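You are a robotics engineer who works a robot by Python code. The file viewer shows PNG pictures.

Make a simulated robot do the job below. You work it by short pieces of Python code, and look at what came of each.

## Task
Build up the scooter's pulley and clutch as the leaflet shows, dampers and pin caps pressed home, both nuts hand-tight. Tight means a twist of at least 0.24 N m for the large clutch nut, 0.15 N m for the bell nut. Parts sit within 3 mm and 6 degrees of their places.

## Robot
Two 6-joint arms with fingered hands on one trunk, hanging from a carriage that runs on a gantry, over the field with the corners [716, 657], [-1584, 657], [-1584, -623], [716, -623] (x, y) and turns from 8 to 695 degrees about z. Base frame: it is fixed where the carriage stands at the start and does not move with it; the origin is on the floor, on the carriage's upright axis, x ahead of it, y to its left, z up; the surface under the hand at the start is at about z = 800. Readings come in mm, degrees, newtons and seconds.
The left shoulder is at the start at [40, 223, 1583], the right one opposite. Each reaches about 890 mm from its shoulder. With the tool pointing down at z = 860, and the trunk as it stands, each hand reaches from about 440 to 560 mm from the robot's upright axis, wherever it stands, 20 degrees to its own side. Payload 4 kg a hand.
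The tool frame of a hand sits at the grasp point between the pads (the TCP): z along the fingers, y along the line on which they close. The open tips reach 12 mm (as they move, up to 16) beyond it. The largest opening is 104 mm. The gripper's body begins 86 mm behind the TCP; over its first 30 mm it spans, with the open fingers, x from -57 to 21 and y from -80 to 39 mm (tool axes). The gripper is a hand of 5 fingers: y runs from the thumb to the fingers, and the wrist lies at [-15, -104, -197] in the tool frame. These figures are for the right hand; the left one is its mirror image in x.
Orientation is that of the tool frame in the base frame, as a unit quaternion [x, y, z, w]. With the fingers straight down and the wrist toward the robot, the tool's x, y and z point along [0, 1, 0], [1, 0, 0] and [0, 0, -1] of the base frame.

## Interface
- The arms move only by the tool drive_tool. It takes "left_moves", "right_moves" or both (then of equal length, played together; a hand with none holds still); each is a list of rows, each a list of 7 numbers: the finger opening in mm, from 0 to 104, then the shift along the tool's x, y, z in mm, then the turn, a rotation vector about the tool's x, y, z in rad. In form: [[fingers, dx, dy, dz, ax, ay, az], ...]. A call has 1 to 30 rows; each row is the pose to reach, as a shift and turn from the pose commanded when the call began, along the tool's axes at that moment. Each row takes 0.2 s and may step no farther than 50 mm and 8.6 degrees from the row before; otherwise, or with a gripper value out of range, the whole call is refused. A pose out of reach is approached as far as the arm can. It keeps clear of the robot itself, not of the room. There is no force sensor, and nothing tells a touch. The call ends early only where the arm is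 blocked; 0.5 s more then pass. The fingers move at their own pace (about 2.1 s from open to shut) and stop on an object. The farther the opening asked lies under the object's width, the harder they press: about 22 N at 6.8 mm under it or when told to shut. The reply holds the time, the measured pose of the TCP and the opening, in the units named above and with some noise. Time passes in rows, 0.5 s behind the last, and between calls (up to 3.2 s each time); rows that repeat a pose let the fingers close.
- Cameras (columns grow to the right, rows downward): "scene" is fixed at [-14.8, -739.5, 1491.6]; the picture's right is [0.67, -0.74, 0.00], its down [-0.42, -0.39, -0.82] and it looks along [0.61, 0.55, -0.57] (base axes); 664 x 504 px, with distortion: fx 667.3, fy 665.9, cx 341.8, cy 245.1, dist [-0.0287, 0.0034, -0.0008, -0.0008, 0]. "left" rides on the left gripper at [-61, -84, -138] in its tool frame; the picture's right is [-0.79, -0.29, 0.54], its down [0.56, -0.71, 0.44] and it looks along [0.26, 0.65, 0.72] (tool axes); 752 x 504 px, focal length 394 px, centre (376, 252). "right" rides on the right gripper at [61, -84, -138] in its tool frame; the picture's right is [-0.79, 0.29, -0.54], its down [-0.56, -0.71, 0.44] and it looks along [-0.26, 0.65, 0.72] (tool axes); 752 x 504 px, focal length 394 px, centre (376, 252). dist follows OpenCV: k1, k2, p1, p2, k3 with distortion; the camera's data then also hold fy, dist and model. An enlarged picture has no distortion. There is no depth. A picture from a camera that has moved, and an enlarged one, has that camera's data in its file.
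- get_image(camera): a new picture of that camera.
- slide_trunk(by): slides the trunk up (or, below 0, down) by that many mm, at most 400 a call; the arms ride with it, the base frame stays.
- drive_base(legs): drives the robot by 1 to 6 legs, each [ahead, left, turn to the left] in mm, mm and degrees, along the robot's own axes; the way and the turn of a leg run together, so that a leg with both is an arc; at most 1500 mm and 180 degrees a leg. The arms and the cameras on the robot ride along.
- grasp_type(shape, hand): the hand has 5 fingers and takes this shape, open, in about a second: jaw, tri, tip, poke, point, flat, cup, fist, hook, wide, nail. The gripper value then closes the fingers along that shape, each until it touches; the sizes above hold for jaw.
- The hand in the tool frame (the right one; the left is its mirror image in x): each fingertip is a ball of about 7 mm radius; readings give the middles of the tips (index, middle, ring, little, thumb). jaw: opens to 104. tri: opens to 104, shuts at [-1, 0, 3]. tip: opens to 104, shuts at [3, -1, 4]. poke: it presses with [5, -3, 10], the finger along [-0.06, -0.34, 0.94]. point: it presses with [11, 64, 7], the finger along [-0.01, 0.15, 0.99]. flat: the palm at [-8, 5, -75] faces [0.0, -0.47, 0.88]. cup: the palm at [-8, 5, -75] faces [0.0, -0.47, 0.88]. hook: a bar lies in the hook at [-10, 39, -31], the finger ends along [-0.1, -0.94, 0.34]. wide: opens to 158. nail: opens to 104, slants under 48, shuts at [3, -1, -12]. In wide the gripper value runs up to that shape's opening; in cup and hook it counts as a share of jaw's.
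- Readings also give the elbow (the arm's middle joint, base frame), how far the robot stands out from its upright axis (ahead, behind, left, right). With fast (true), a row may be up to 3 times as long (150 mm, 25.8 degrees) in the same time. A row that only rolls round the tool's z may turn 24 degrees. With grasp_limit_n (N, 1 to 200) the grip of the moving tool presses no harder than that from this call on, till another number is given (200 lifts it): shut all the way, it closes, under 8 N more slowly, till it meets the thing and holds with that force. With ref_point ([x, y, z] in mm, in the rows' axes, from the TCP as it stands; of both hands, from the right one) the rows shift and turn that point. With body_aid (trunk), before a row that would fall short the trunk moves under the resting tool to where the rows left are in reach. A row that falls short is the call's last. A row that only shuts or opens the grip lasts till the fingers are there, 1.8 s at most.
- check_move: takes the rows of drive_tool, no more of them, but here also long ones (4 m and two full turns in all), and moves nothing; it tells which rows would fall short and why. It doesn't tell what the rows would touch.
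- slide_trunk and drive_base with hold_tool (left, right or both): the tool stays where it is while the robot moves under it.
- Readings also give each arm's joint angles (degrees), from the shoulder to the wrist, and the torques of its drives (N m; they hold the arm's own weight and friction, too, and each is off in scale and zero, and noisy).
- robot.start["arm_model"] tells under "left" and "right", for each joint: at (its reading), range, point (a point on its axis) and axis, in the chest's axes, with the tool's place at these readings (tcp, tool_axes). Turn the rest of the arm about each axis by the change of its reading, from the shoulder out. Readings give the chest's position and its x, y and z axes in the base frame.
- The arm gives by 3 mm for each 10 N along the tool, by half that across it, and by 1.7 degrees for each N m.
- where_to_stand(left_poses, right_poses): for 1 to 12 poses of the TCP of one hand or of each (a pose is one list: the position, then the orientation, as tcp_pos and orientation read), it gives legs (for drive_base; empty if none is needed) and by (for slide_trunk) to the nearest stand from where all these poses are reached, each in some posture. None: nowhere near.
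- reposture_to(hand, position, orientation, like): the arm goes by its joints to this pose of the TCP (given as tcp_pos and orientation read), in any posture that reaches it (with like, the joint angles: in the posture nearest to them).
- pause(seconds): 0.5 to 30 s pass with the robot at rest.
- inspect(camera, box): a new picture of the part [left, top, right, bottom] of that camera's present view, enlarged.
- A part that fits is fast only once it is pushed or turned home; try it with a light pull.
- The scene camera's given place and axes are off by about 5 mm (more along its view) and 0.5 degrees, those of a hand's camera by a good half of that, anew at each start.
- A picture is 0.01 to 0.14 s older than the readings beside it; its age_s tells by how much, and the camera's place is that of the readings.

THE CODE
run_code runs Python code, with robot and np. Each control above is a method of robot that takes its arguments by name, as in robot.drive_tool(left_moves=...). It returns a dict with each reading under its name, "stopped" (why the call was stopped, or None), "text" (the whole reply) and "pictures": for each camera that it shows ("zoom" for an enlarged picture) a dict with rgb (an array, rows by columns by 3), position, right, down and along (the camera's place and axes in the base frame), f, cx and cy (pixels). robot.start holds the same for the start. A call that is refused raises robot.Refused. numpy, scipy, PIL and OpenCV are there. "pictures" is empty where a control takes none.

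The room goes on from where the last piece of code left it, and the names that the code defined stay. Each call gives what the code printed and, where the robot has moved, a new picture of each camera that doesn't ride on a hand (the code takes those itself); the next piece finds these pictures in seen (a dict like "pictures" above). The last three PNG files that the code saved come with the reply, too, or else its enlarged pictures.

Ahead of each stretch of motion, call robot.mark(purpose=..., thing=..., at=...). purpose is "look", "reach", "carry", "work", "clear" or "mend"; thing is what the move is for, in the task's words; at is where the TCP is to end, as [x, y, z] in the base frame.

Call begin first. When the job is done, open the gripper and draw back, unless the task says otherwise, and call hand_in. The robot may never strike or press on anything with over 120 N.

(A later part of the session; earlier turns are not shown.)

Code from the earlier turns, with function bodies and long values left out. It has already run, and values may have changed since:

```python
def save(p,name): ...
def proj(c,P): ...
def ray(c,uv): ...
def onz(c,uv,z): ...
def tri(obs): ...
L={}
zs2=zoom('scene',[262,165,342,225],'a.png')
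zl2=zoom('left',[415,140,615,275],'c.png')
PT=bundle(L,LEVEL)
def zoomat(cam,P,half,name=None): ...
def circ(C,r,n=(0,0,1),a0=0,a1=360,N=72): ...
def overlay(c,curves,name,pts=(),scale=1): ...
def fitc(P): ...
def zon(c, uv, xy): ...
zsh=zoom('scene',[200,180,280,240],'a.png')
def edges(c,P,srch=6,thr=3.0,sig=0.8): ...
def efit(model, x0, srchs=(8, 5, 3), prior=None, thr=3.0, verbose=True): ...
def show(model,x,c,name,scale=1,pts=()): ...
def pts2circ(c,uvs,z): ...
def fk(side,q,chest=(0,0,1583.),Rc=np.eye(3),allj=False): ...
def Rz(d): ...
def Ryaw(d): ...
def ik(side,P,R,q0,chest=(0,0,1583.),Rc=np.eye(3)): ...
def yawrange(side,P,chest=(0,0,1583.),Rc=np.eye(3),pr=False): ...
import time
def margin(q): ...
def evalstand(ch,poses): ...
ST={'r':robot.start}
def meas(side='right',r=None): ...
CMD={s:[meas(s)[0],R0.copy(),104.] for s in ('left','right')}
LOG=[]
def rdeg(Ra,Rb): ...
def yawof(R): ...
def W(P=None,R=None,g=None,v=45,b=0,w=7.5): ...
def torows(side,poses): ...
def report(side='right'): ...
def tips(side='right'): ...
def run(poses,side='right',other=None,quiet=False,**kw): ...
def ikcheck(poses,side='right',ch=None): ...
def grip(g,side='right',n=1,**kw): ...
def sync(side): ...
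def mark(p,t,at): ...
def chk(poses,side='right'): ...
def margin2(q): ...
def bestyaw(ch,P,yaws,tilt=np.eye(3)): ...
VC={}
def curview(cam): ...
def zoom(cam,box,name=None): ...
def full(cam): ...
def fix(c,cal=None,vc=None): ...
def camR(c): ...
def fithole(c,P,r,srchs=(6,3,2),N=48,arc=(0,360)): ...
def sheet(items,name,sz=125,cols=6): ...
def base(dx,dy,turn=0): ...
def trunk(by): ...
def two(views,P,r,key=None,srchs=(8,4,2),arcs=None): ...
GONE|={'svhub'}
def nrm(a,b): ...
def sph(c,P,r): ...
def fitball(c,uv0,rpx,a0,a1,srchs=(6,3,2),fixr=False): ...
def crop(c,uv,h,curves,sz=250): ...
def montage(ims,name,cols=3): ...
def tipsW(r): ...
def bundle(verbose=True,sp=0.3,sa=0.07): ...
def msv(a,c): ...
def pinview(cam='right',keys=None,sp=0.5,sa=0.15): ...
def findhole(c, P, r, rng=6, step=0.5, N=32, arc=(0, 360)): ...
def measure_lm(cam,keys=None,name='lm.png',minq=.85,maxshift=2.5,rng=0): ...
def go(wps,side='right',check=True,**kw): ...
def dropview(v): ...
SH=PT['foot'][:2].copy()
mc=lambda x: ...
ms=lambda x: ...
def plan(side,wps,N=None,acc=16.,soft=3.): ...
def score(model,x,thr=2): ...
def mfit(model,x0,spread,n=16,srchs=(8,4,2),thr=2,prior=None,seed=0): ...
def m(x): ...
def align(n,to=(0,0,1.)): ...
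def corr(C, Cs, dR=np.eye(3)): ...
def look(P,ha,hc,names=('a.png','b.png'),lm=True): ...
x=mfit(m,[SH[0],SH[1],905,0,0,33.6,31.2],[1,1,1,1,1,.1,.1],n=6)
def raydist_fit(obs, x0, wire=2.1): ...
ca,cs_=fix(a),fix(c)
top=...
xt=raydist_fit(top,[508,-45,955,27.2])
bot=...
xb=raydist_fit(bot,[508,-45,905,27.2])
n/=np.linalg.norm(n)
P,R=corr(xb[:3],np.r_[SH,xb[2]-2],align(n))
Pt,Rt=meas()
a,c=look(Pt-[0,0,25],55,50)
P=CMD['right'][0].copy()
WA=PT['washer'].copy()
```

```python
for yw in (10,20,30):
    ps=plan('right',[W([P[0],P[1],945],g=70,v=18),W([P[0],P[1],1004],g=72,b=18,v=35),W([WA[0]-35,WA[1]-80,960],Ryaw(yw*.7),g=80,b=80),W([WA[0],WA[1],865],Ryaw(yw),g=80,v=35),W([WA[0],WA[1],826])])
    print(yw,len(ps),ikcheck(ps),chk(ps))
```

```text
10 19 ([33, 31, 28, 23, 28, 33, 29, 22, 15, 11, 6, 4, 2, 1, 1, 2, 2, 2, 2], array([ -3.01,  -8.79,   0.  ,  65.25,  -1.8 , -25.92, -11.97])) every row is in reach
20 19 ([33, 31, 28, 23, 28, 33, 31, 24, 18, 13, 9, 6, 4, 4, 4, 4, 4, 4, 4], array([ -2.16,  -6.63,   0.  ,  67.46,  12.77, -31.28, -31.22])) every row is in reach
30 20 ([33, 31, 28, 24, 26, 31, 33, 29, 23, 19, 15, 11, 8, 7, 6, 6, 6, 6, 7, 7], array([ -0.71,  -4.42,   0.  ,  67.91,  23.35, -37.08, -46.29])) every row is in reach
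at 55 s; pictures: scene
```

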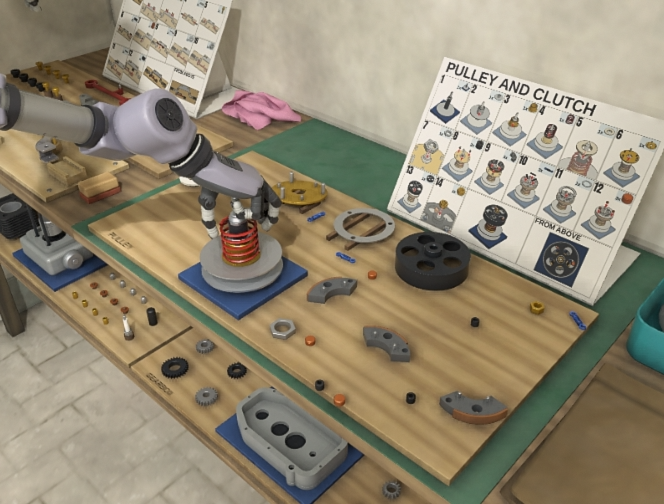

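```python
go([W([P[0],P[1],945],g=70,v=18),W([P[0],P[1],1004],g=72,b=18,v=35),W([WA[0]-35,WA[1]-80,960],Ryaw(12),g=80,b=80),W([WA[0],WA[1],865],Ryaw(20),g=80,v=35)])
a,c=look(WA,50,40); s=zoomat('scene',[SH[0],SH[1],900],60,'c.png'); print(ST['r']['right_joint angles'])
m=lambda x:[(a,circ(x[:3],15.3)),(c,circ(x[:3],15.3)),(a,circ(x[:3],x[3],a0=-20,a1=60)),(c,circ(x[:3],x[3],a0=-20,a1=120))]
x=mfit(m,list(WA)+[31],[1,1,1,.3],n=5); WA=x[:3].copy(); show(m,x,a,'a.png')
```

```text
right t 59.1 tcp [653.  268.4 865.2] err [-0.22  0.51  0.2 ] rot err [-0.03  0.16  0.11] yaw 20.1 w 79.8 stopped None
view not pinned {}
[-5.7, -7.6, 0.0, 78.6, 9.8, -39.0, -28.9]
  score 0.53 [653.96 265.9  826.12  30.97]
  score 0.49 [652.97 267.48 825.47  31.  ]
  score 0.49 [653.01 267.54 825.43  30.99]
at 59 s; pictures: scene, b.png, c.png, a.png
```

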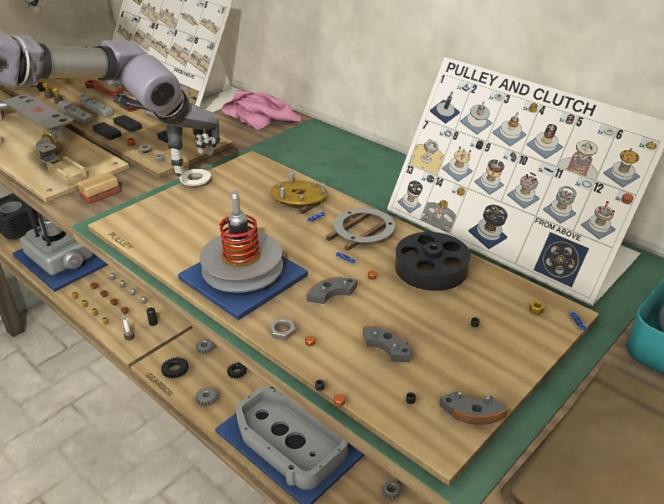

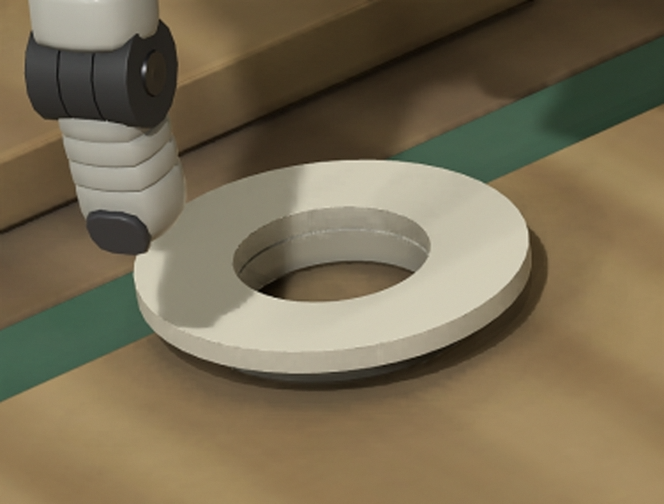

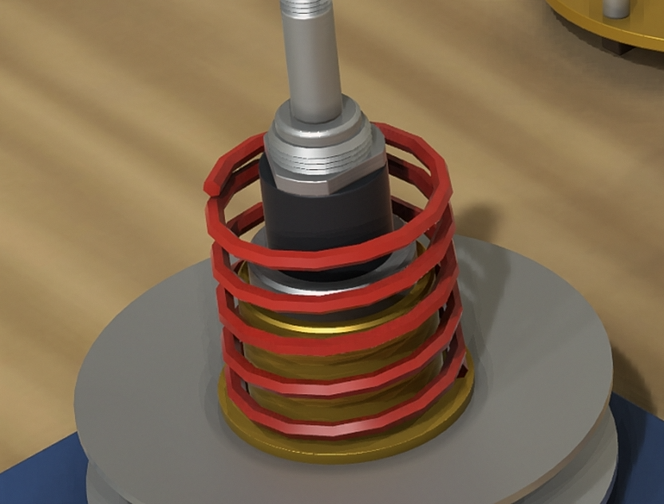

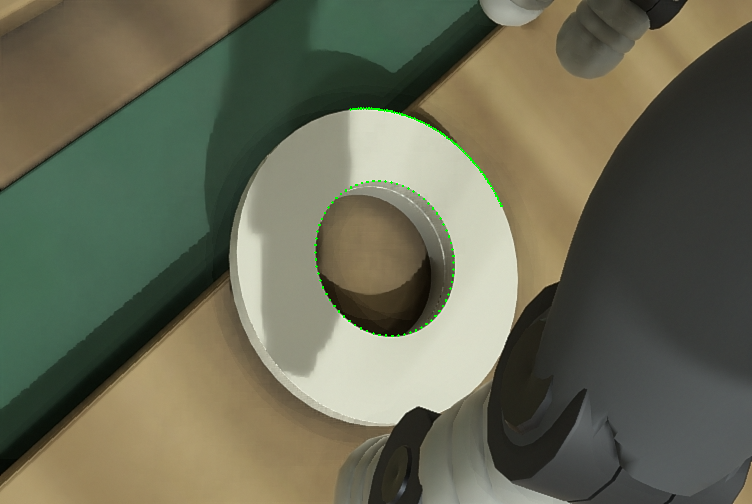

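```python
Q,q=fithole(a,np.r_[WA[:2],825.2],15.3,N=72); print(Q,q); L['washer'].append((a,proj(fix(a),Q)))
t=time.time(); bundle(sp=0.45,sa=0.08); print(time.time()-t)
SH=PT['foot'][:2].copy(); print(PT['washer'],VC[a['view']])
```

```text
[654.5  265.63 825.2 ] 0.7222222222222222
scene [-1.48  4.31  0.84 -0.32  0.04 -0.16] right [-0.14 -1.66 -7.6  -0.14 -0.04 -0.06] sd [0.37 0.37 0.42 0.07 0.06 0.05] cost 48.9 ringA [763.53 -49.88 824.13] foot [510.28 -44.31 849.78]
('right', 'r0') 23 rms 0.12 [] [-0.06 -0.1  -0.27 -0.01  0.05  0.04]
('left', 'l0') 13 rms 0.10 [] [-0.03  0.04  0.01  0.02  0.01 -0.01]
('scene', None) 33 rms 0.08 [] None
('right', 'r9') 7 rms 0.05 [] [-0.04 -0.55 -0.02 -0.08  0.07 -0.  ]
('right', 'r16') 6 rms 0.05 [] [ 0.06 -0.86 -0.11 -0.02  0.01 -0.07]
('right', 'r17') 6 rms 0.04 [] [ 0.59  0.5   0.48  0.   -0.08  0.06]
('right', 'r18') 6 rms 0.04 [] [ 0.66  0.36  0.77  0.04 -0.11  0.01]
('right', 'r23') 6 rms 0.04 [] [-0.29 -0.24 -0.08  0.01  0.03 -0.03]
('right', 'r24') 8 rms 0.04 [] [ 0.4   0.25 -0.01  0.   -0.01  0.05]
('right', 'r1') 7 rms 0.06 [] [-0.08  0.15 -0.08  0.03  0.01  0.02]
('right', 'r13') 1 rms 0.02 [] [-0.09 -0.12  0.11 -0.02 -0.   -0.02]
('right', 'r3') 3 rms 0.07 [] [-0.97 -0.33 -0.42 -0.01  0.02 -0.07]
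('right', 'r26') 1 rms 0.12 [] [-0.8   1.06 -0.53  0.01  0.02  0.01]
known [('r', [1.2, 1.0]), ('r', [0.6, 0.0]), ('s', [-0.4, 0.4]), ('s', [-0.6, 0.9]), ('s', [0.5, -0.2]), ('s', [-0.0, -0.3]), ('r', [-0.2, -1.1]), ('r', [-0.5, 0.2])]
10.177349328994751
[653.29 267.75 825.19] [-0.8   1.06 -0.53  0.01  0.02  0.01]
at 59 s; pictures: none, as the robot has not moved
```

```python
G=np.array([654.0,266.8,827.4])
go([W([G[0],G[1],842],g=76,v=12),W(G,v=6)])
a,c=look(PT['washer'],50,35,lm=False); print(tipsW(ST['r']))
```

```text
right t 60.7 tcp [654.4 265.7 827.3] err [ 0.4 -1.1 -0.1] rot err [-0.03  0.16  0.11] yaw 20.1 w 74.1 stopped None
[[693.01 290.81 824.08]
 [700.8  272.15 822.57]
 [656.52 238.55 883.11]
 [660.25 223.19 889.6 ]
 [610.5  249.74 823.83]]
at 61 s; pictures: scene, a.png, b.png
```

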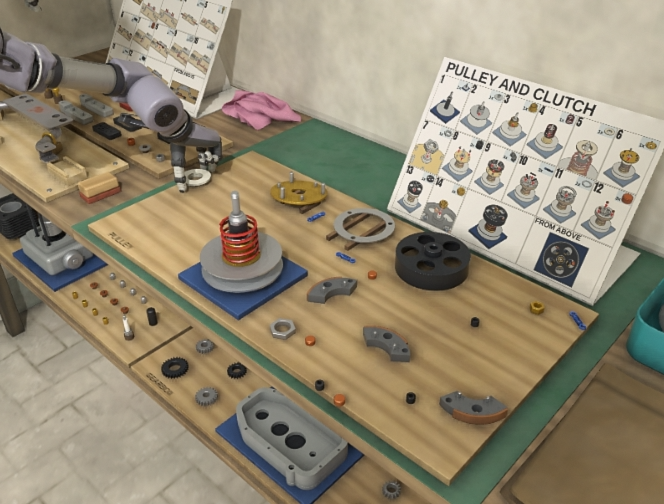

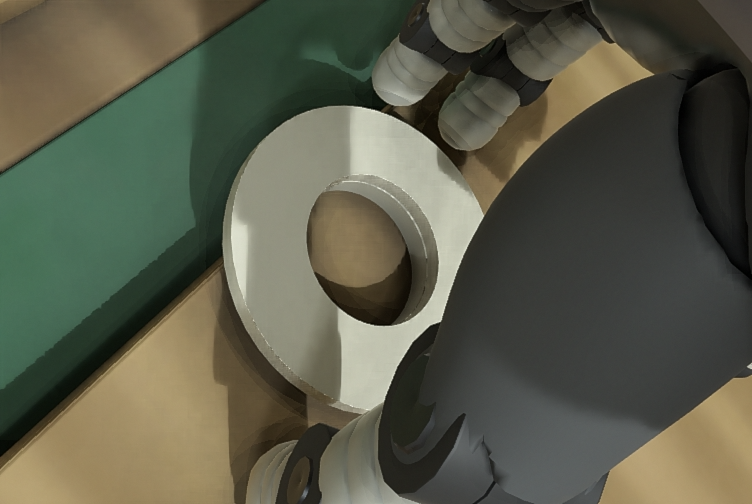

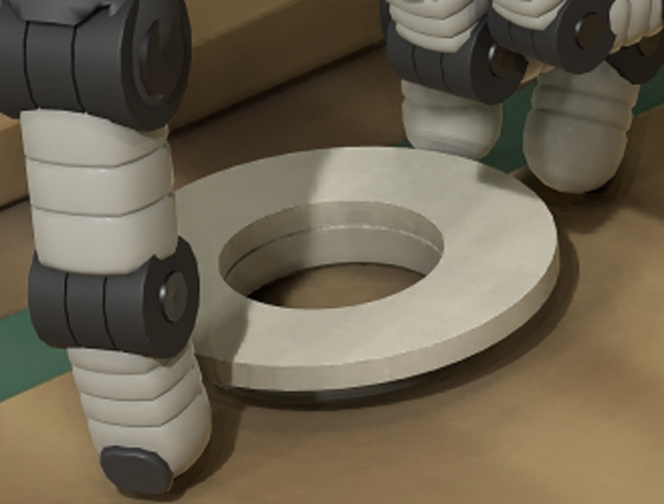

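```python
grip(50,grasp_limit_n=9); print(tips())
assert ST['r']['right_grip_width']>53
mark('carry','washer',[SH[0],SH[1],928])
T=np.r_[SH+[0.5,0.3],0]
go([W([G[0],G[1],860],v=18,b=20),W([G[0]-30,G[1]-75,945],Ryaw(12),b=60),W([T[0]+30,T[1]+65,1004],Ryaw(-15),b=40),W([T[0],T[1],1003],Ryaw(-20),b=8,v=25),W([T[0],T[1],953],v=18)])
Pt,Rt=meas(); a,c=look(Pt-[0,0,5],50,40)
def m(x):
    n=nrm(x[3],x[4]); C=x[:3]
    return [(c,circ(C,15.3,n,a0=110,a1=350)),(c,circ(C-4*n,31,n,a0=190,a1=290)),(a,circ(C,15.3,n,a0=20,a1=170)),(a,circ(C-4*n,31,n,a0=85,a1=135,N=36)),(a,circ(C,31,n,a0=5,a1=45,N=30))]
x=mfit(m,[Pt[0],Pt[1],Pt[2]-2,0,0],[2,2,2,3,3],n=20); show(m,x,a,'a.png'); show(m,x,c,'b.png'); n=nrm(x[3],x[4]); print('bottom',x[:3]-10*n,SH)
```

```text
right t 62.0 tcp [654.5 265.8 827.5] err [ 0.5 -1.   0.1] rot err [-0.03  0.16  0.11] yaw 20.1 w 53.9 stopped None
[[  8.6  33.7   3.5]
 [-10.3  33.9   4.3]
 [-26.1  -6.9 -59.6]
 [-41.4  -9.9 -64. ]
 [  0.3 -35.6   3.6]]
right t 65.9 tcp [511.5 -44.5 953.3] err [ 0.72 -0.49  0.3 ] rot err [-0.09 -0.07  0.05] yaw -20.0 w 53.2 stopped None
view r29 6 [-0.2   0.51  0.52  0.07 -0.03  0.04] rms 0.051336367168417364
  score 0.78 [510.86 -43.39 950.09   0.36   1.38]
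  score 0.78 [510.86 -43.38 950.08   0.39   1.37]
  score 0.78 [510.86 -43.38 950.09   0.38   1.36]
bottom [510.79 -43.63 940.1 ] [510.28 -44.31]
at 66 s; pictures: scene, a.png, b.png
```

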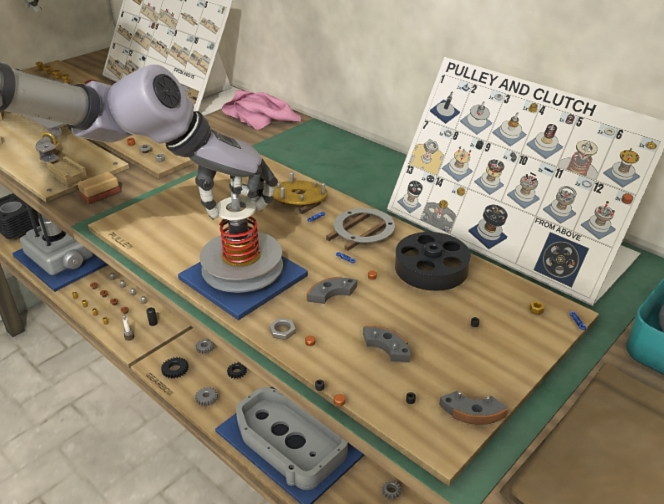

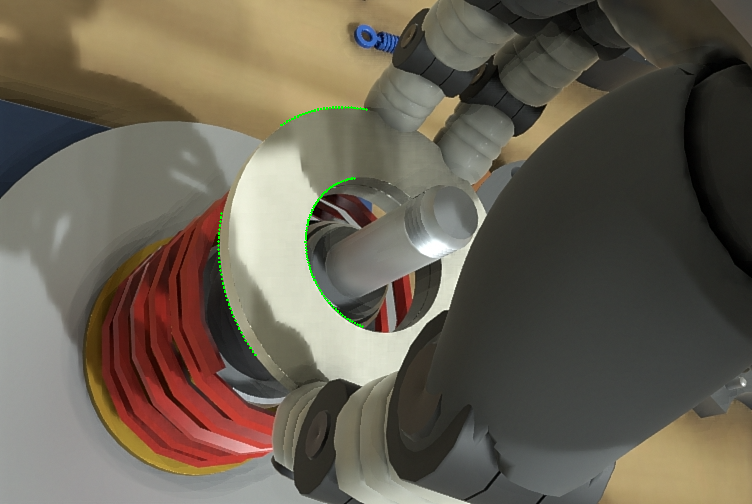

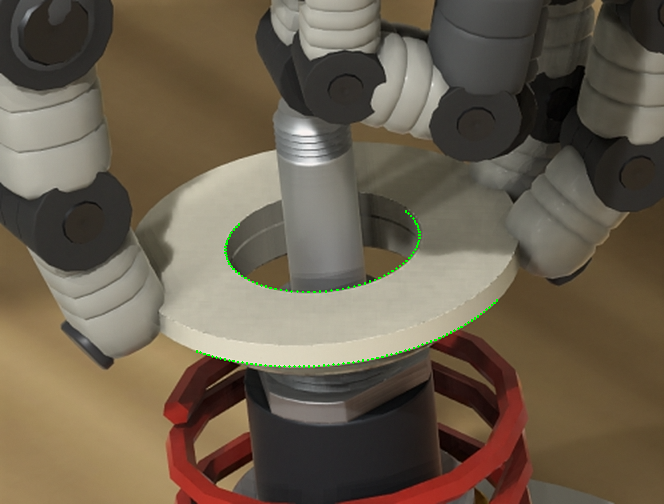

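```python
P,R=corr(x[:3]-10*n,np.r_[SH,935],align(n))
go([W(P,R,v=3),W(P-[0,0,19.5],v=3.5)])
Pt,Rt=meas(); a,c=look(Pt-[0,0,5],50,40)
x=mfit(m,[SH[0],SH[1],926,0,0],[1,1,2,3,3],n=14); show(m,x,a,'a.png'); show(m,x,c,'b.png')
```

```text
right t 67.9 tcp [510.  -44.7 928.5] err [-0.18  0.31  0.12] rot err [-0.22 -0.09 -0.05] yaw -20.0 w 53.2 stopped None
view r30 6 [ 0.25 -0.7   0.22 -0.08 -0.03 -0.01] rms 0.026566476565885136
  score 0.80 [510.36 -43.79 925.57  -0.07  -0.2 ]
  score 0.80 [510.36 -43.79 925.58  -0.06  -0.22]
  score 0.80 [510.36 -43.79 925.58  -0.06  -0.23]
at 68 s; pictures: scene, a.png, b.png
```

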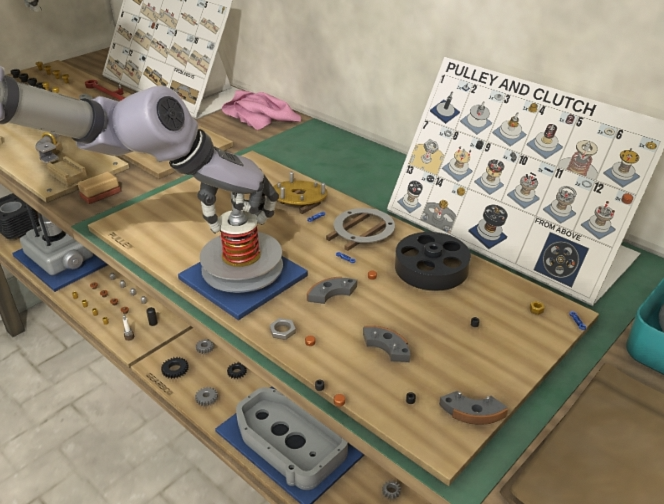

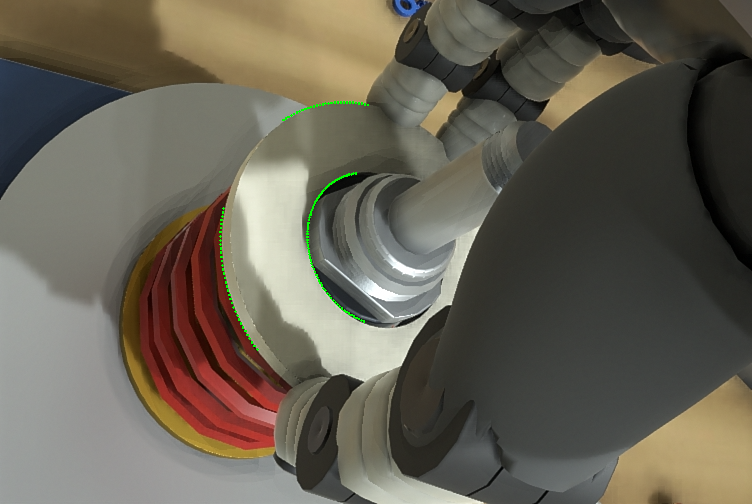

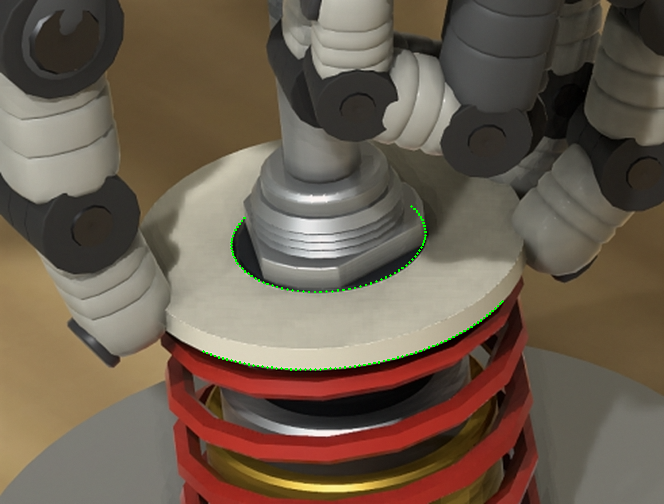

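```python
def pol(P,C=None):
    C=SH if C is None else C; d=np.asarray(P)[...,:2]-C[:2]; return np.round(np.stack([np.linalg.norm(d,axis=-1),np.degrees(np.arctan2(d[...,1],d[...,0]))],-1),2)
ka=zoomat('right',[SH[0],SH[1],932],20,'a.png'); kc=zoomat('scene',[SH[0],SH[1],932],18,'b.png')
for z in (928.5,929,929.5): print(z,pol(onz(fix(zsh),np.array([(237,318),(253,360),(318,366),(391,328)],float),z)))
for k in ('plT1','plT2','plT3','plS1','plS2','plS3'): print(k,PT[k])
pz=zoomat('scene',[755,72,830],45,'c.png')
```

```text
928.5 [[  14.25  119.98]
 [  14.28 -176.91]
 [  13.37 -124.18]
 [  14.99  -48.53]]
929 [[  13.96  122.94]
 [  14.79 -174.6 ]
 [  14.14 -124.34]
 [  15.15  -51.42]]
929.5 [[  13.7   126.01]
 [  15.31 -172.45]
 [  14.91 -124.49]
 [  15.35  -54.25]]
plT1 [782.18  34.69 844.71]
plT2 [709.28  70.35 852.56]
plT3 [776.45 115.95 841.05]
plS1 [796.19  68.1  828.34]
plS2 [729.73  39.74 838.76]
plS3 [737.87 111.65 834.12]
at 68 s; pictures: a.png, b.png, c.png
```

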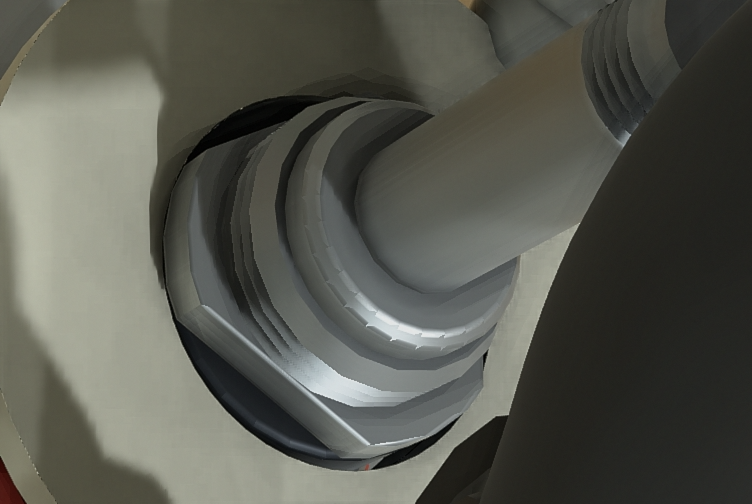

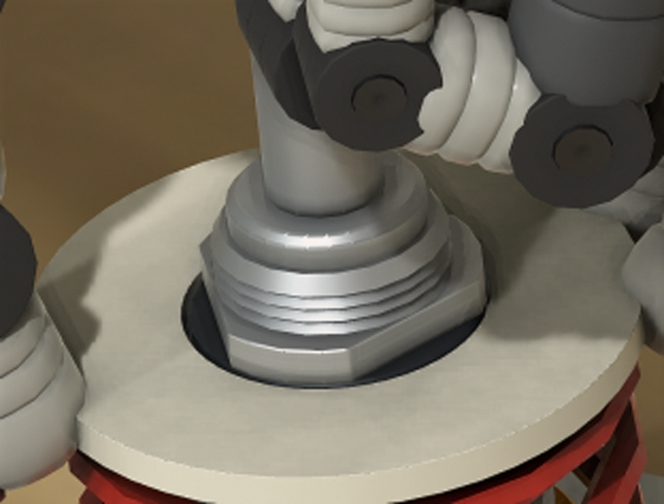

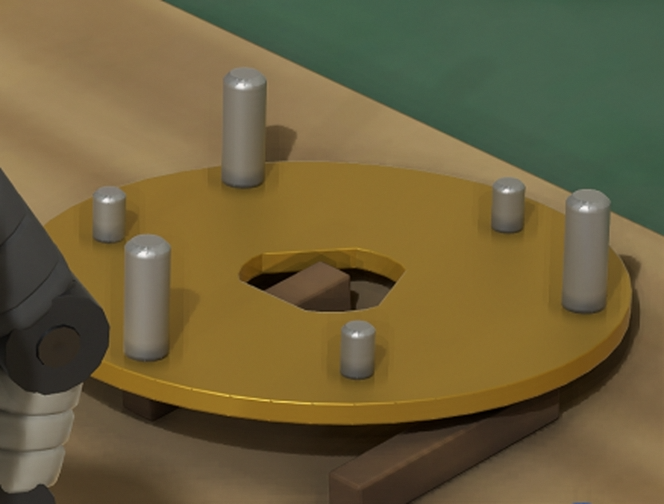

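```python
def seg(A,B,N=24): return np.linspace(A,B,N)
def flatline(C,n,ang,ap,half,N=24):
    Rn=align((0,0,1.),n); u=Rn@[np.cos(np.radians(ang)),np.sin(np.radians(ang)),0]; v=Rn@[-np.sin(np.radians(ang)),np.cos(np.radians(ang)),0]
    return seg(C+ap*u-half*v,C+ap*u+half*v,N)
for cam,A,B in [(ka,(203,304),(370,444)),(kc,(352,347),(483,281)),(kc,(201,252),(231,336)),(ka,(175,316),(352,457))]:
    for z in (929.3,):
        p=onz(fix(cam),np.array([A,B],float),z); d=p[1]-p[0]; nn=np.array([d[1],-d[0]])/np.linalg.norm(d); nn*=np.sign(nn@(p[0,:2]-SH)); print(cam['name'],'normal %.1f'%np.degrees(np.arctan2(nn[1],nn[0])),'apothem %.2f'%(nn@(p[0,:2]-SH)),pol(p).tolist())
T=np.array([PT[k] for k in ('plT1','plT2','plT3')]); S=np.array([PT[k] for k in ('plS1','plS2','plS3')])
n=np.cross(T[1]-T[0],T[2]-T[0]); n/=np.linalg.norm(n)*np.sign(n[2]); Rn=align((0,0,1.),n)
print(n,pol((T-T.mean(0))@Rn,np.zeros(3)),pol((S-S.mean(0))@Rn,np.zeros(3)),(T.mean(0)-S.mean(0))@n)
def onplane(c,uv,C,n):
    cc=fix(c); d=ray(cc,np.asarray(uv,float)); t=((C-cc['position'])@n)/(d@n); return cc['position']+d*t[...,None]
for h in (20,21,22):
    C=T.mean(0)-h*n
    print(h,pol((onplane(zl2,[(183,264),(229,234),(279,248),(281,281),(215,333),(175,320)],C,n)-C)@Rn,np.zeros(3)).tolist())
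    print('  rim',pol((onplane(zl2,[(36,370),(130,173),(330,100),(457,225)],C,n)-C)@Rn,np.zeros(3)).tolist(),pol((onplane(pz,[(360,162),(632,290),(330,405)],C,n)-C)@Rn,np.zeros(3)).tolist())
```

```text
right normal 150.4 apothem 12.00 [[15.02, 113.42], [14.47, -175.67]]
scene normal -91.6 apothem 11.67 [[13.6, -122.55], [15.25, -51.51]]
scene normal 150.7 apothem 11.87 [[14.55, 115.43], [14.23, -175.81]]
right normal 151.8 apothem 14.05 [[17.68, 114.47], [15.67, 178.12]]
[0.13 0.05 0.99] [[  46.99  -55.96]
 [  47.25 -175.76]
 [  47.25   63.86]] [[  42.25   -6.68]
 [  41.96 -126.9 ]
 [  41.96  113.55]] 12.450771657850886
20 [[15.3, 24.11], [14.47, -29.6], [14.8, -97.8], [15.47, -137.27], [15.24, 144.07], [15.36, 92.09]]
  rim [[55.06, 73.63], [56.27, 4.71], [54.57, -57.22], [56.01, -121.79]] [[53.49, 38.12], [55.34, -48.81], [57.79, -133.51]]
21 [[16.33, 22.88], [15.39, -27.47], [14.68, -93.87], [14.74, -134.77], [14.52, 141.46], [15.49, 88.28]]
  rim [[55.64, 72.64], [57.52, 4.7], [55.29, -56.28], [55.63, -120.93]] [[55.93, 38.41], [55.35, -46.38], [55.55, -133.44]]
22 [[17.37, 21.79], [16.33, -25.59], [14.63, -89.89], [14.04, -132.02], [13.84, 138.58], [15.69, 84.55]]
  rim [[56.24, 71.67], [58.76, 4.69], [56.01, -55.37], [55.26, -120.06]] [[58.38, 38.66], [55.46, -43.95], [53.31, -133.36]]
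at 68 s; pictures: none, as the robot has not moved
```

```python
def pframe(x):
    n=nrm(x[3],x[4]); return np.array(x[:3]),n,align((0,0,1.),n)
def ppt(x,r,ang,h=0):
    C,n,Rn=pframe(x); return C+Rn@np.array([r*np.cos(np.radians(ang)),r*np.sin(np.radians(ang)),h])
def mp(x):
    C,n,Rn=pframe(x); o=[]
    for k in range(3):
        o.append((zl2,flatline(C,n,x[5]+120*k,x[6],6))); o.append((pz,flatline(C,n,x[5]+120*k,x[6],6)))
    o+=[(zl2,circ(C,x[7],n,a0=-50,a1=50)),(pz,circ(C,x[7],n,a0=-10,a1=50)),(pz,circ(C-x[8]*n,x[7],n,a0=190,a1=290)),(zl2,circ(C-x[8]*n,x[7],n,a0=130,a1=230))]
    return o
C=T.mean(0)-20.5*n
xp=mfit(mp,list(C)+[np.degrees(np.arctan(n[0]/n[2])),np.degrees(np.arctan(n[1]/n[2])),60,12.5,55.5,4],[.5,.5,.7,.3,.3,3,.3,.5,.3],n=12,prior=[2,2,2,.3,.3,10,1,1,1])
show(mp,xp,zl2,'a.png',pts=[ppt(xp,47,64+120*k) for k in range(3)]+[ppt(xp,42,113.3+120*k) for k in range(3)]); show(mp,xp,pz,'b.png',pts=[ppt(xp,47,64+120*k) for k in range(3)]+[ppt(xp,42,113.3+120*k) for k in range(3)])
C,n,Rn=pframe(xp); print((T-C)@Rn,(S-C)@Rn,pol((T-C)@Rn,np.zeros(3)),pol((S-C)@Rn,np.zeros(3)))
```

```text
score 0.74 [754.68  73.61 824.23   7.65   3.1   58.03  12.34  55.18   3.78]
  score 0.74 [754.69  73.61 824.23   7.65   3.11  58.03  12.34  55.18   3.79]
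  score 0.73 [754.66  73.1  824.45   7.69   3.32  57.55  12.64  55.31   3.87]
[[ 24.67 -40.06  21.84]
 [-48.75  -4.62  21.82]
 [ 19.18  41.29  21.81]] [[ 40.62  -5.87   9.29]
 [-26.54 -34.51   9.24]
 [-18.11  37.51   9.58]] [[  47.05  -58.38]
 [  48.97 -174.59]
 [  45.53   65.08]] [[  41.04   -8.23]
 [  43.54 -127.56]
 [  41.65  115.78]]
at 68 s; pictures: a.png, b.png
```

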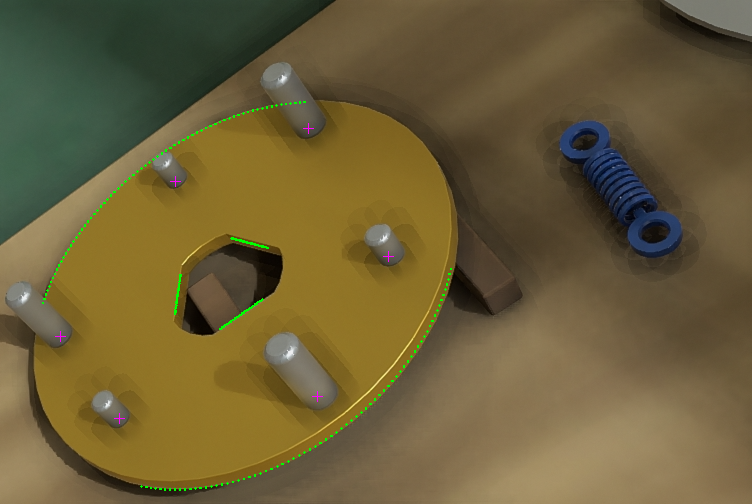

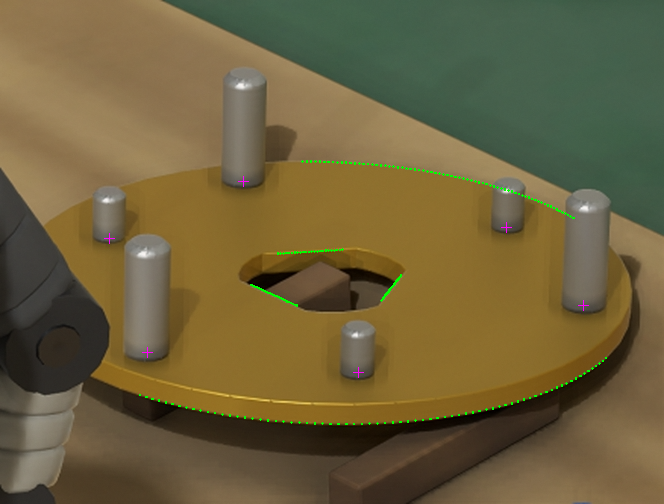

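```python
print(PT['stick2'],onz(fix(pz),(558,419),815),onz(fix(zs2),(486,328),815),onz(fix(zs2),(310,398),815),onz(fix(zs2),(333,411),815))
print('other',onz(fix(zs2),(153,321),815),onz(fix(zs2),(175,330),815),onz(fix(zs2),(304,208),823),onz(fix(zs2),(326,215),823))
npl=nrm(xp[3],xp[4]); Rpl=align((0,0,1.),npl)
def seqik(ch,seq,q=None):
    q=np.array([-10,10,0,80,0,-40,0.]) if q is None else q; o=[]
    for P,R in seq:
        q,e=ik('right',np.array(P,float),R,q,ch); o.append(round(margin2(q)) if e<.5 else -round(e))
    return o,np.round(q)
for ch in [(241,442,1541),(300,400,1541),(350,350,1541),(400,330,1541),(350,330,1500),(300,330,1480)]:
    print(ch,'Y',seqik(ch,[([755,73,900],Ryaw(y)) for y in (0,30,60,90)]+[([755,73,870],Ryaw(115)),([755,73,825],Rpl@Ryaw(115))]),'X',seqik(ch,[([755,73,900],Ryaw(y)) for y in (0,-30,-60)]+[([755,73,825],Rpl@Ryaw(-72))]))
```

```text
[711.53  22.07 813.65] [759.05  20.13 815.  ] [758.94  19.99 815.  ] [710.49  28.5  815.  ] [710.16  20.82 815.  ]
other [709.23  78.59 815.  ] [709.95  72.01 815.  ] [759.34  79.49 823.  ] [760.56  73.4  823.  ]
(241, 442, 1541) Y ([22, 28, -1, -29, -60, -93], array([  40.,   11.,    0.,   17.,   33.,  -70., -135.])) X ([22, 16, 13, -29], array([ 35.,   1.,   0.,   2., -58., -42., 114.]))
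(300, 400, 1541) Y ([18, 26, 29, 27, -22, -57], array([  37.,    9.,    0.,   17.,   33.,  -74., -134.])) X ([18, 12, 8, 8], array([ 27.,  -3.,   0.,  13., -57., -51., 112.]))
(350, 350, 1541) Y ([12, 20, 25, 24, 20, -27], array([  35.,    6.,    0.,   17.,   33.,  -76., -132.])) X ([12, 6, 2, 3], array([ 12.,  -8.,   0.,  36., -57., -60., 106.]))
(400, 330, 1541) Y ([9, 18, 24, 23, 19, -3], array([  32.,    5.,    0.,   17.,   34.,  -78., -132.])) X ([9, 2, -2, 0], array([  2., -11.,   0.,  48., -59., -62., 105.]))
(350, 330, 1500) Y ([9, 18, 24, 23, 17, -4], array([  38.,    5.,    0.,   17.,   33.,  -82., -129.])) X ([9, 1, -3, -1], array([  7., -12.,   0.,  51., -56., -67.,  98.]))
(300, 330, 1480) Y ([9, 18, 23, 22, 18, -18], array([  42.,    5.,    0.,   17.,   32.,  -83., -127.])) X ([9, 2, -2, 0], array([ 15., -11.,   0.,  45., -54., -68.,  97.]))
at 68 s; pictures: none, as the robot has not moved
```

```python
GONE|={'washer'}
mark('clear','washer',[SH[0],SH[1],1000])
grip(68)
P=CMD['right'][0].copy(); PC=xp[:3].copy(); Rg=Rpl@Ryaw(-72)
mark('reach','drive plate',PC+[0,0,2])
hov=PC+npl*48+[0,0,45]
go([W([P[0],P[1],950],g=74,v=16),W([P[0],P[1],1004],g=84,b=18,v=35),W([680,35,985],Ryaw(-58),g=104,b=70),W(hov,Rg,g=104,v=35)])
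ST['r']=robot.grasp_type(shape='wide',hand='right'); LOG.append(ST['r']); CMD['right'][2]=158.; print(tips(),ST['r']['right_grip_width'])
keep=[CMD['right'][0].copy(),CMD['right'][1].copy()]
trunk(-45); CMD['right'][0]=keep[0]-[0,0,45]; CMD['right'][1]=keep[1]; report()
a,c=look(PC,75,50); s=zoomat('scene',[SH[0],SH[1],925],35,'c.png'); print(ST['r']['right_joint angles'])
```

```text
right t 69.4 tcp [509.9 -44.9 928.6] err [-0.28  0.11  0.22] rot err [-0.22 -0.09 -0.05] yaw -20.0 w 68.4 stopped None
right t 72.7 tcp [761.9  76.7 916.9] err [0.83 0.51 0.16] rot err [ 0.01 -0.01 -0.11] yaw -72.1 w 101.3 stopped None
[[ 14.2  82.8 -13.8]
 [-10.1  83.6 -13.6]
 [-33.4  76.2 -14.1]
 [-58.7  71.4 -32. ]
 [  0.6 -83.9 -13. ]] 154.2
[241.9, 442.6, 1496.9] None
right t 74.8 tcp [760.2  76.5 872.1] err [0. 0. 0.] rot err [0. 0. 0.] yaw -72.0 w 157.0 stopped None
right t 74.8 tcp [760.2  76.5 872.1] err [-0.87  0.31  0.36] rot err [ 0.01 -0.   -0.  ] yaw -72.0 w 157.0 stopped None
view r34 2 [ 1.25 -0.07 -0.11  0.01 -0.05  0.08] rms 0.026075549581681744
[26.3, -0.7, 0.0, 35.8, -43.8, -64.4, 90.1]
at 75 s; pictures: scene, a.png, b.png, c.png
```

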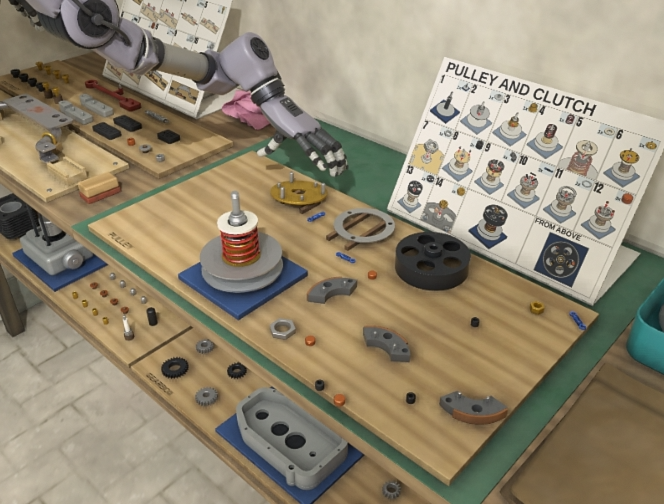

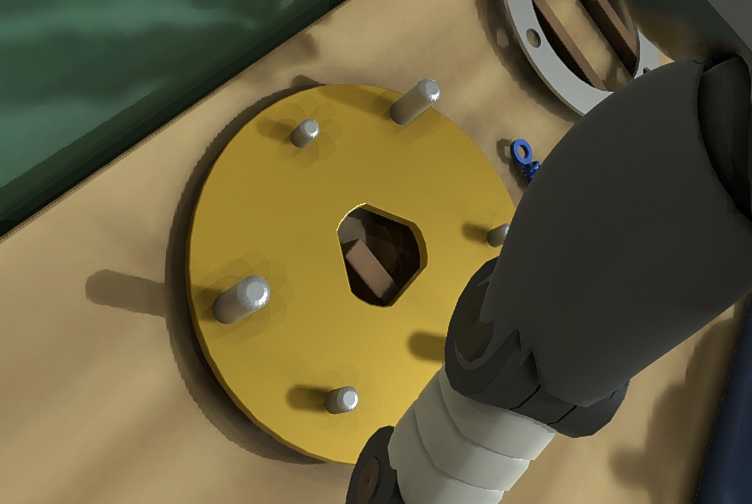

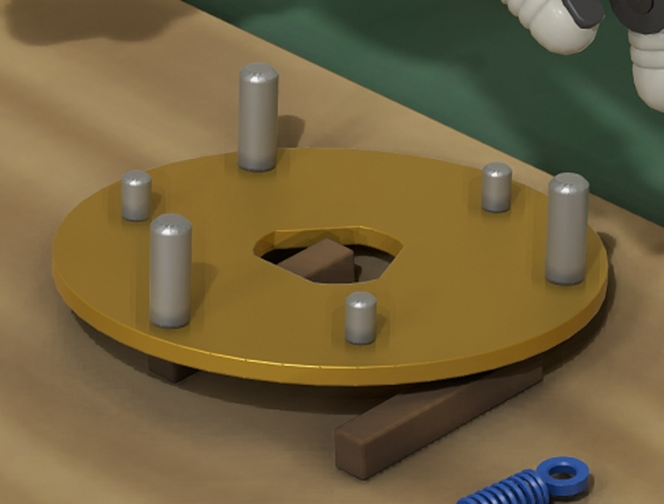

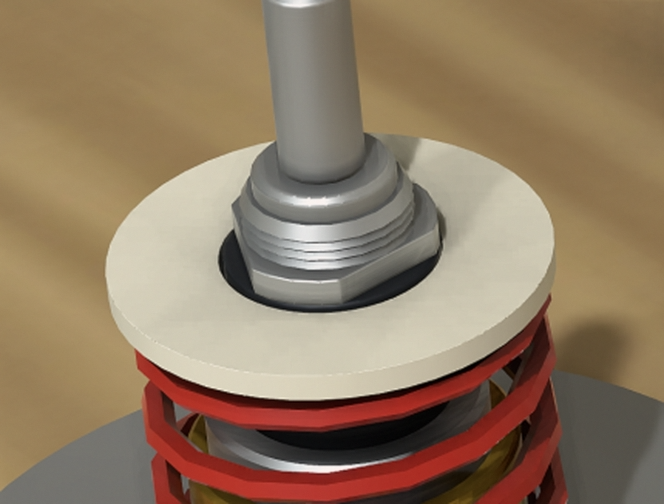

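```python
def cyl(c,P,n,r,h0,h1,N=10):
    d=np.asarray(P)+n*(h0+h1)/2-fix(c)['position']; u=np.cross(n,d); u/=np.linalg.norm(u)
    return [(c,seg(P+s*r*u+h0*n,P+s*r*u+h1*n,N)) for s in (-1,1)]
za_=zoomat('right',PC,60); zc_=c
def mp(x):
    C,n,Rn=pframe(x); o=[]; A=x[5]
    for k in range(3):
        o.append((za_,flatline(C,n,A+120*k,x[6],6))); o+=cyl(zc_,ppt(x,47,A+x[9]+120*k),n,x[11],3,19)+cyl(zc_,ppt(x,42,A+x[10]+120*k),n,x[12],1,7,N=6)
        o.append((za_,circ(C,x[13],n,a0=A+45+120*k,a1=A+75+120*k,N=12)))
    for k in (0,2): o+=cyl(za_,ppt(x,47,A+x[9]+120*k),n,x[11],3,19)
    for k in (0,2): o+=cyl(za_,ppt(x,42,A+x[10]+120*k),n,x[12],1,7,N=6)
    o+=[(za_,circ(C,x[7],n,a0=-105,a1=-65,N=24)),(za_,circ(C,x[7],n,a0=-45,a1=-15,N=24)),(zc_,circ(C,x[7],n,a0=5,a1=50)),(zc_,circ(C,x[7],n,a0=80,a1=105,N=24)),(zc_,circ(C-x[8]*n,x[7],n,a0=190,a1=290)),(za_,circ(C-x[8]*n,x[7],n,a0=30,a1=100))]
    return o
x0=list(xp[:5])+[58,12.4,55.2,4,6,55.3,3.7,2.6,15]
xp=mfit(mp,x0,[.7,.7,.5,.3,.3,1,.2,.3,.2,1,1,.1,.1,.1],n=8,srchs=(8,4,2),prior=[3,3,3,1,1,10,1,1,1,10,10,1,1,1])
show(mp,xp,za_,'a.png'); show(mp,xp,zc_,'b.png')
```

```text
score 0.87 [753.51  72.75 825.24   7.8    3.15  58.08  12.68  55.04   4.14   5.99  55.03   3.99   2.96  15.36]
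  score 0.87 [753.52  72.75 825.24   7.8    3.14  58.11  12.68  55.04   4.15   5.96  54.99   3.99   2.97  15.36]
  score 0.87 [753.51  72.75 825.24   7.8    3.14  58.09  12.68  55.05   4.13   6.    55.01   3.99   2.97  15.37]
at 75 s; pictures: a.png, b.png
```

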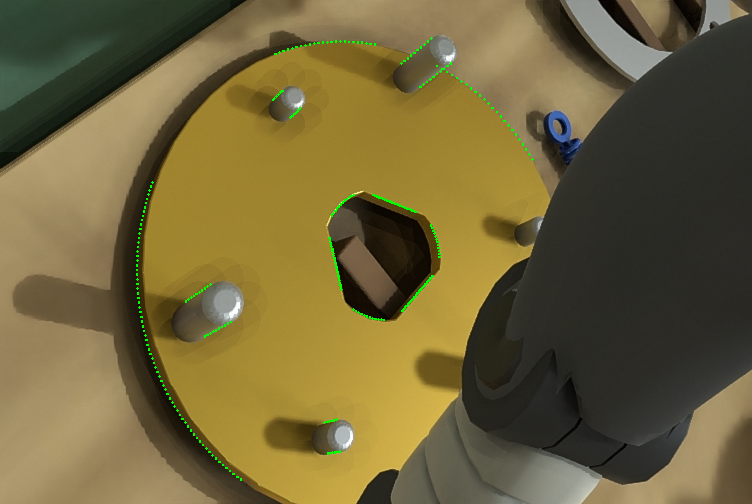

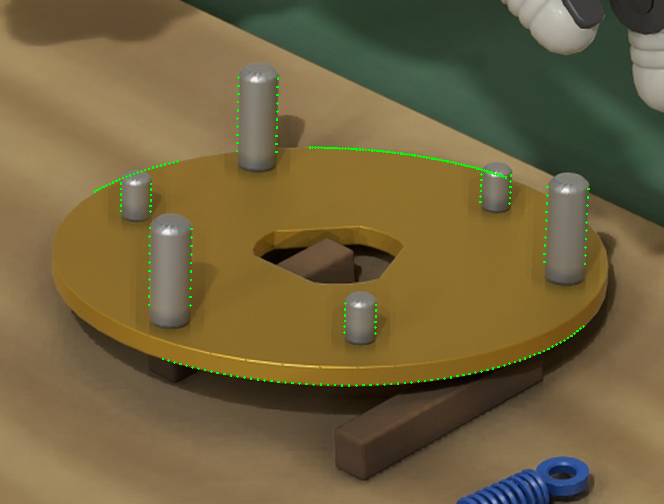

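```python
PC,npl,Rpl=pframe(xp); Rg=Rpl@Ryaw(-72); PLATE=dict(R=55.,ap=12.7,tall=6.,small=55.)
G=PC+npl*(-2+3.2)-Rg[:,0]*0.5-np.array([.4,.25,.25])
go([W(G+npl*18,Rg,g=124,v=14),W(G,g=119,v=6)])
print(tips(),(tipsW(ST['r'])-PC)@npl)
a,c=look(PC,75,50)
```

```text
right t 76.8 tcp [752.6  72.1 826. ] err [-0.21 -0.31 -0.25] rot err [ 0.06 -0.15 -0.  ] yaw -72.0 w 120.4 stopped None
[[ 11.5  62.9  -0.8]
 [-10.4  65.9  -0.5]
 [-32.4  66.9  -4.1]
 [-56.   61.7 -23. ]
 [ -0.7 -64.3  -2. ]] [ 1.42  1.05  4.59 23.43  2.6 ]
view not pinned {'ringB': [-1.1, -2.0]}
at 77 s; pictures: scene, a.png, b.png
```

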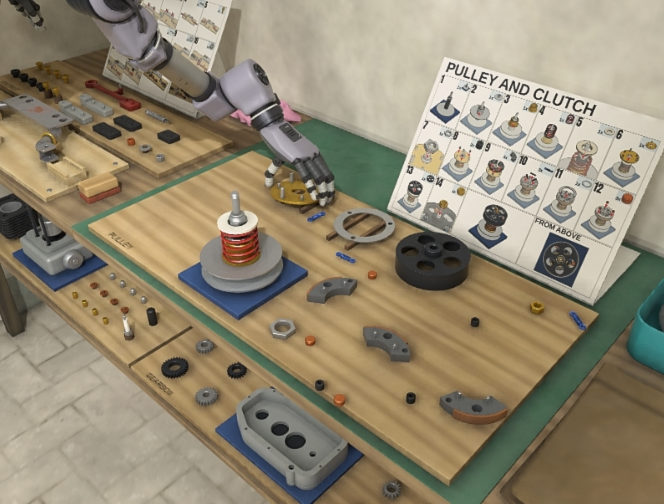

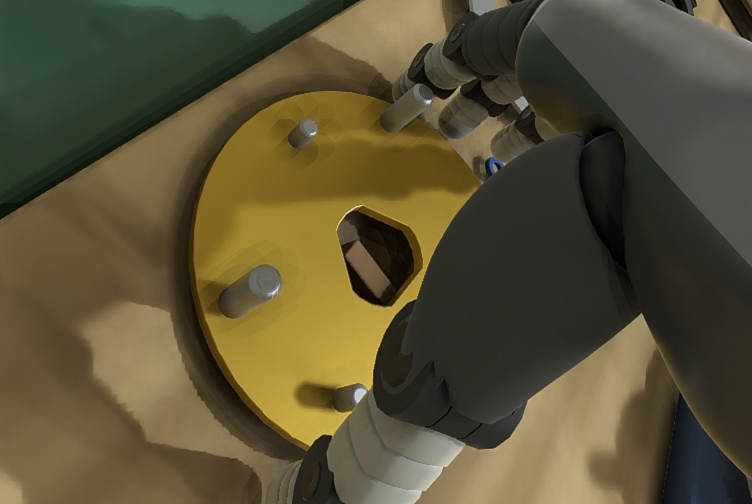

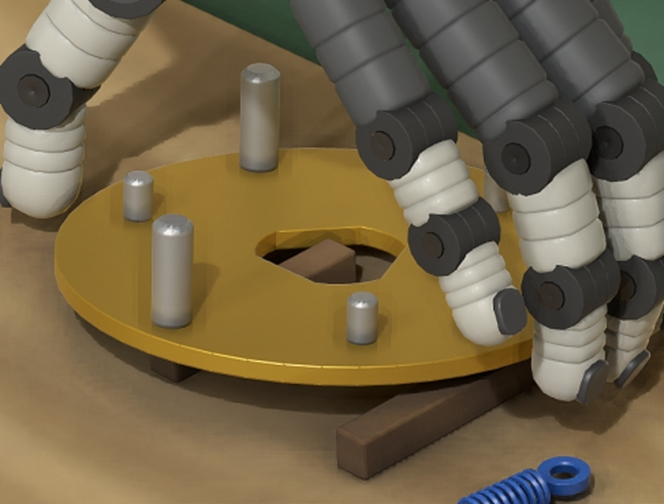

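```python
G=G-npl*1.1
go([W(G,v=2)],quiet=True)
grip(102,grasp_limit_n=14); print(tips(),(tipsW(ST['r'])-PC)@npl)
a,c=look(PC,75,50,lm=False)
```

```text
right t 78.7 tcp [753.7  73.4 825.3] err [1.04 1.05 0.14] rot err [ 0.07 -0.26 -0.11] yaw -72.1 w 98.0 stopped None
[[ 11.   59.1   1.8]
 [-10.5  56.3   2.9]
 [-30.5  54.1   0.9]
 [-54.   49.8 -15.6]
 [ -1.5 -59.5   0.7]] [-1.63 -2.83 -0.92 15.47 -0.59]
at 79 s; pictures: scene, a.png, b.png
```

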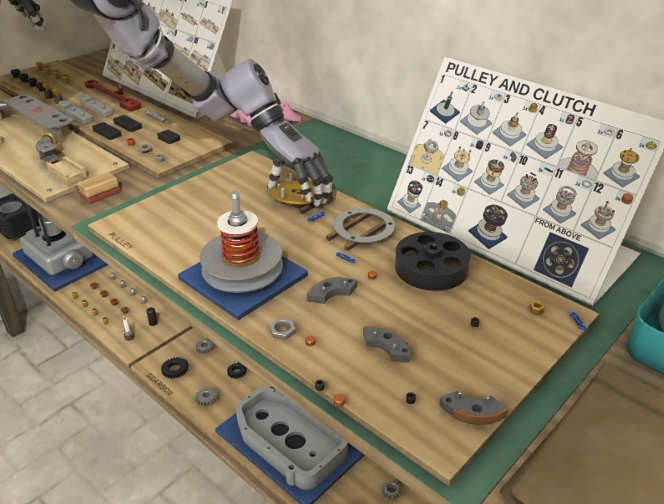

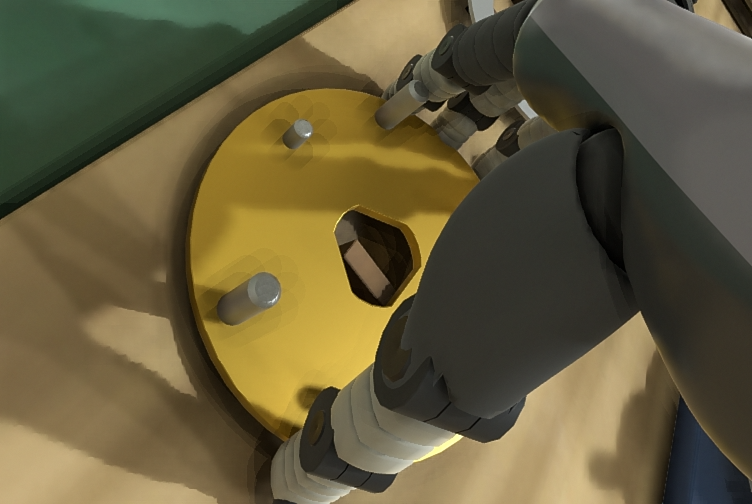

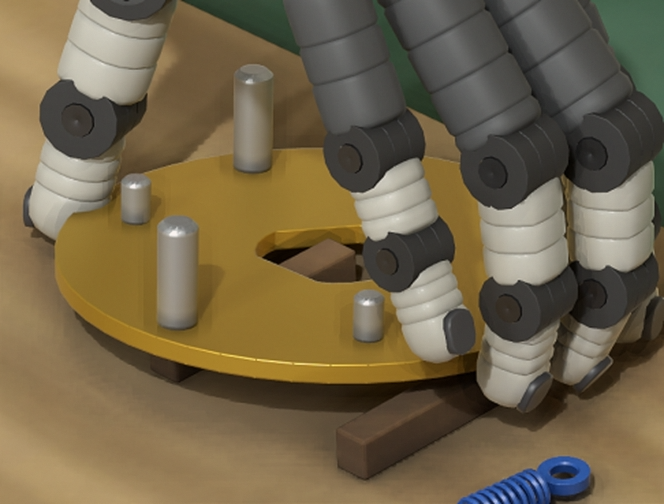

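```python
mark('carry','drive plate',[SH[0],SH[1],930])
go([W(G+npl*30,v=10,b=15),W([700,90,920],Ryaw(-45),v=30,b=50,w=6),W([572,143,1002],Ryaw(18),v=30,w=6)])
print(tips()); Pt,Rt=meas(); a,c=look(Pt,70,55)
```

```text
right t 83.6 tcp [ 571.1  143.5 1002.6] err [-0.9  0.5  0.6] rot err [-0.32 -0.05 -0.18] yaw 17.8 w 101.8 stopped None
[[ 10.3  53.4   5.1]
 [-10.1  58.    4.1]
 [-31.   56.9   1.3]
 [-54.3  54.9 -18.7]
 [  0.1 -59.2   1.5]]
view r38 2 [-0.22 -0.1   0.05 -0.05  0.04 -0.01] rms 0.0660088560733193
at 84 s; pictures: scene, a.png, b.png
```

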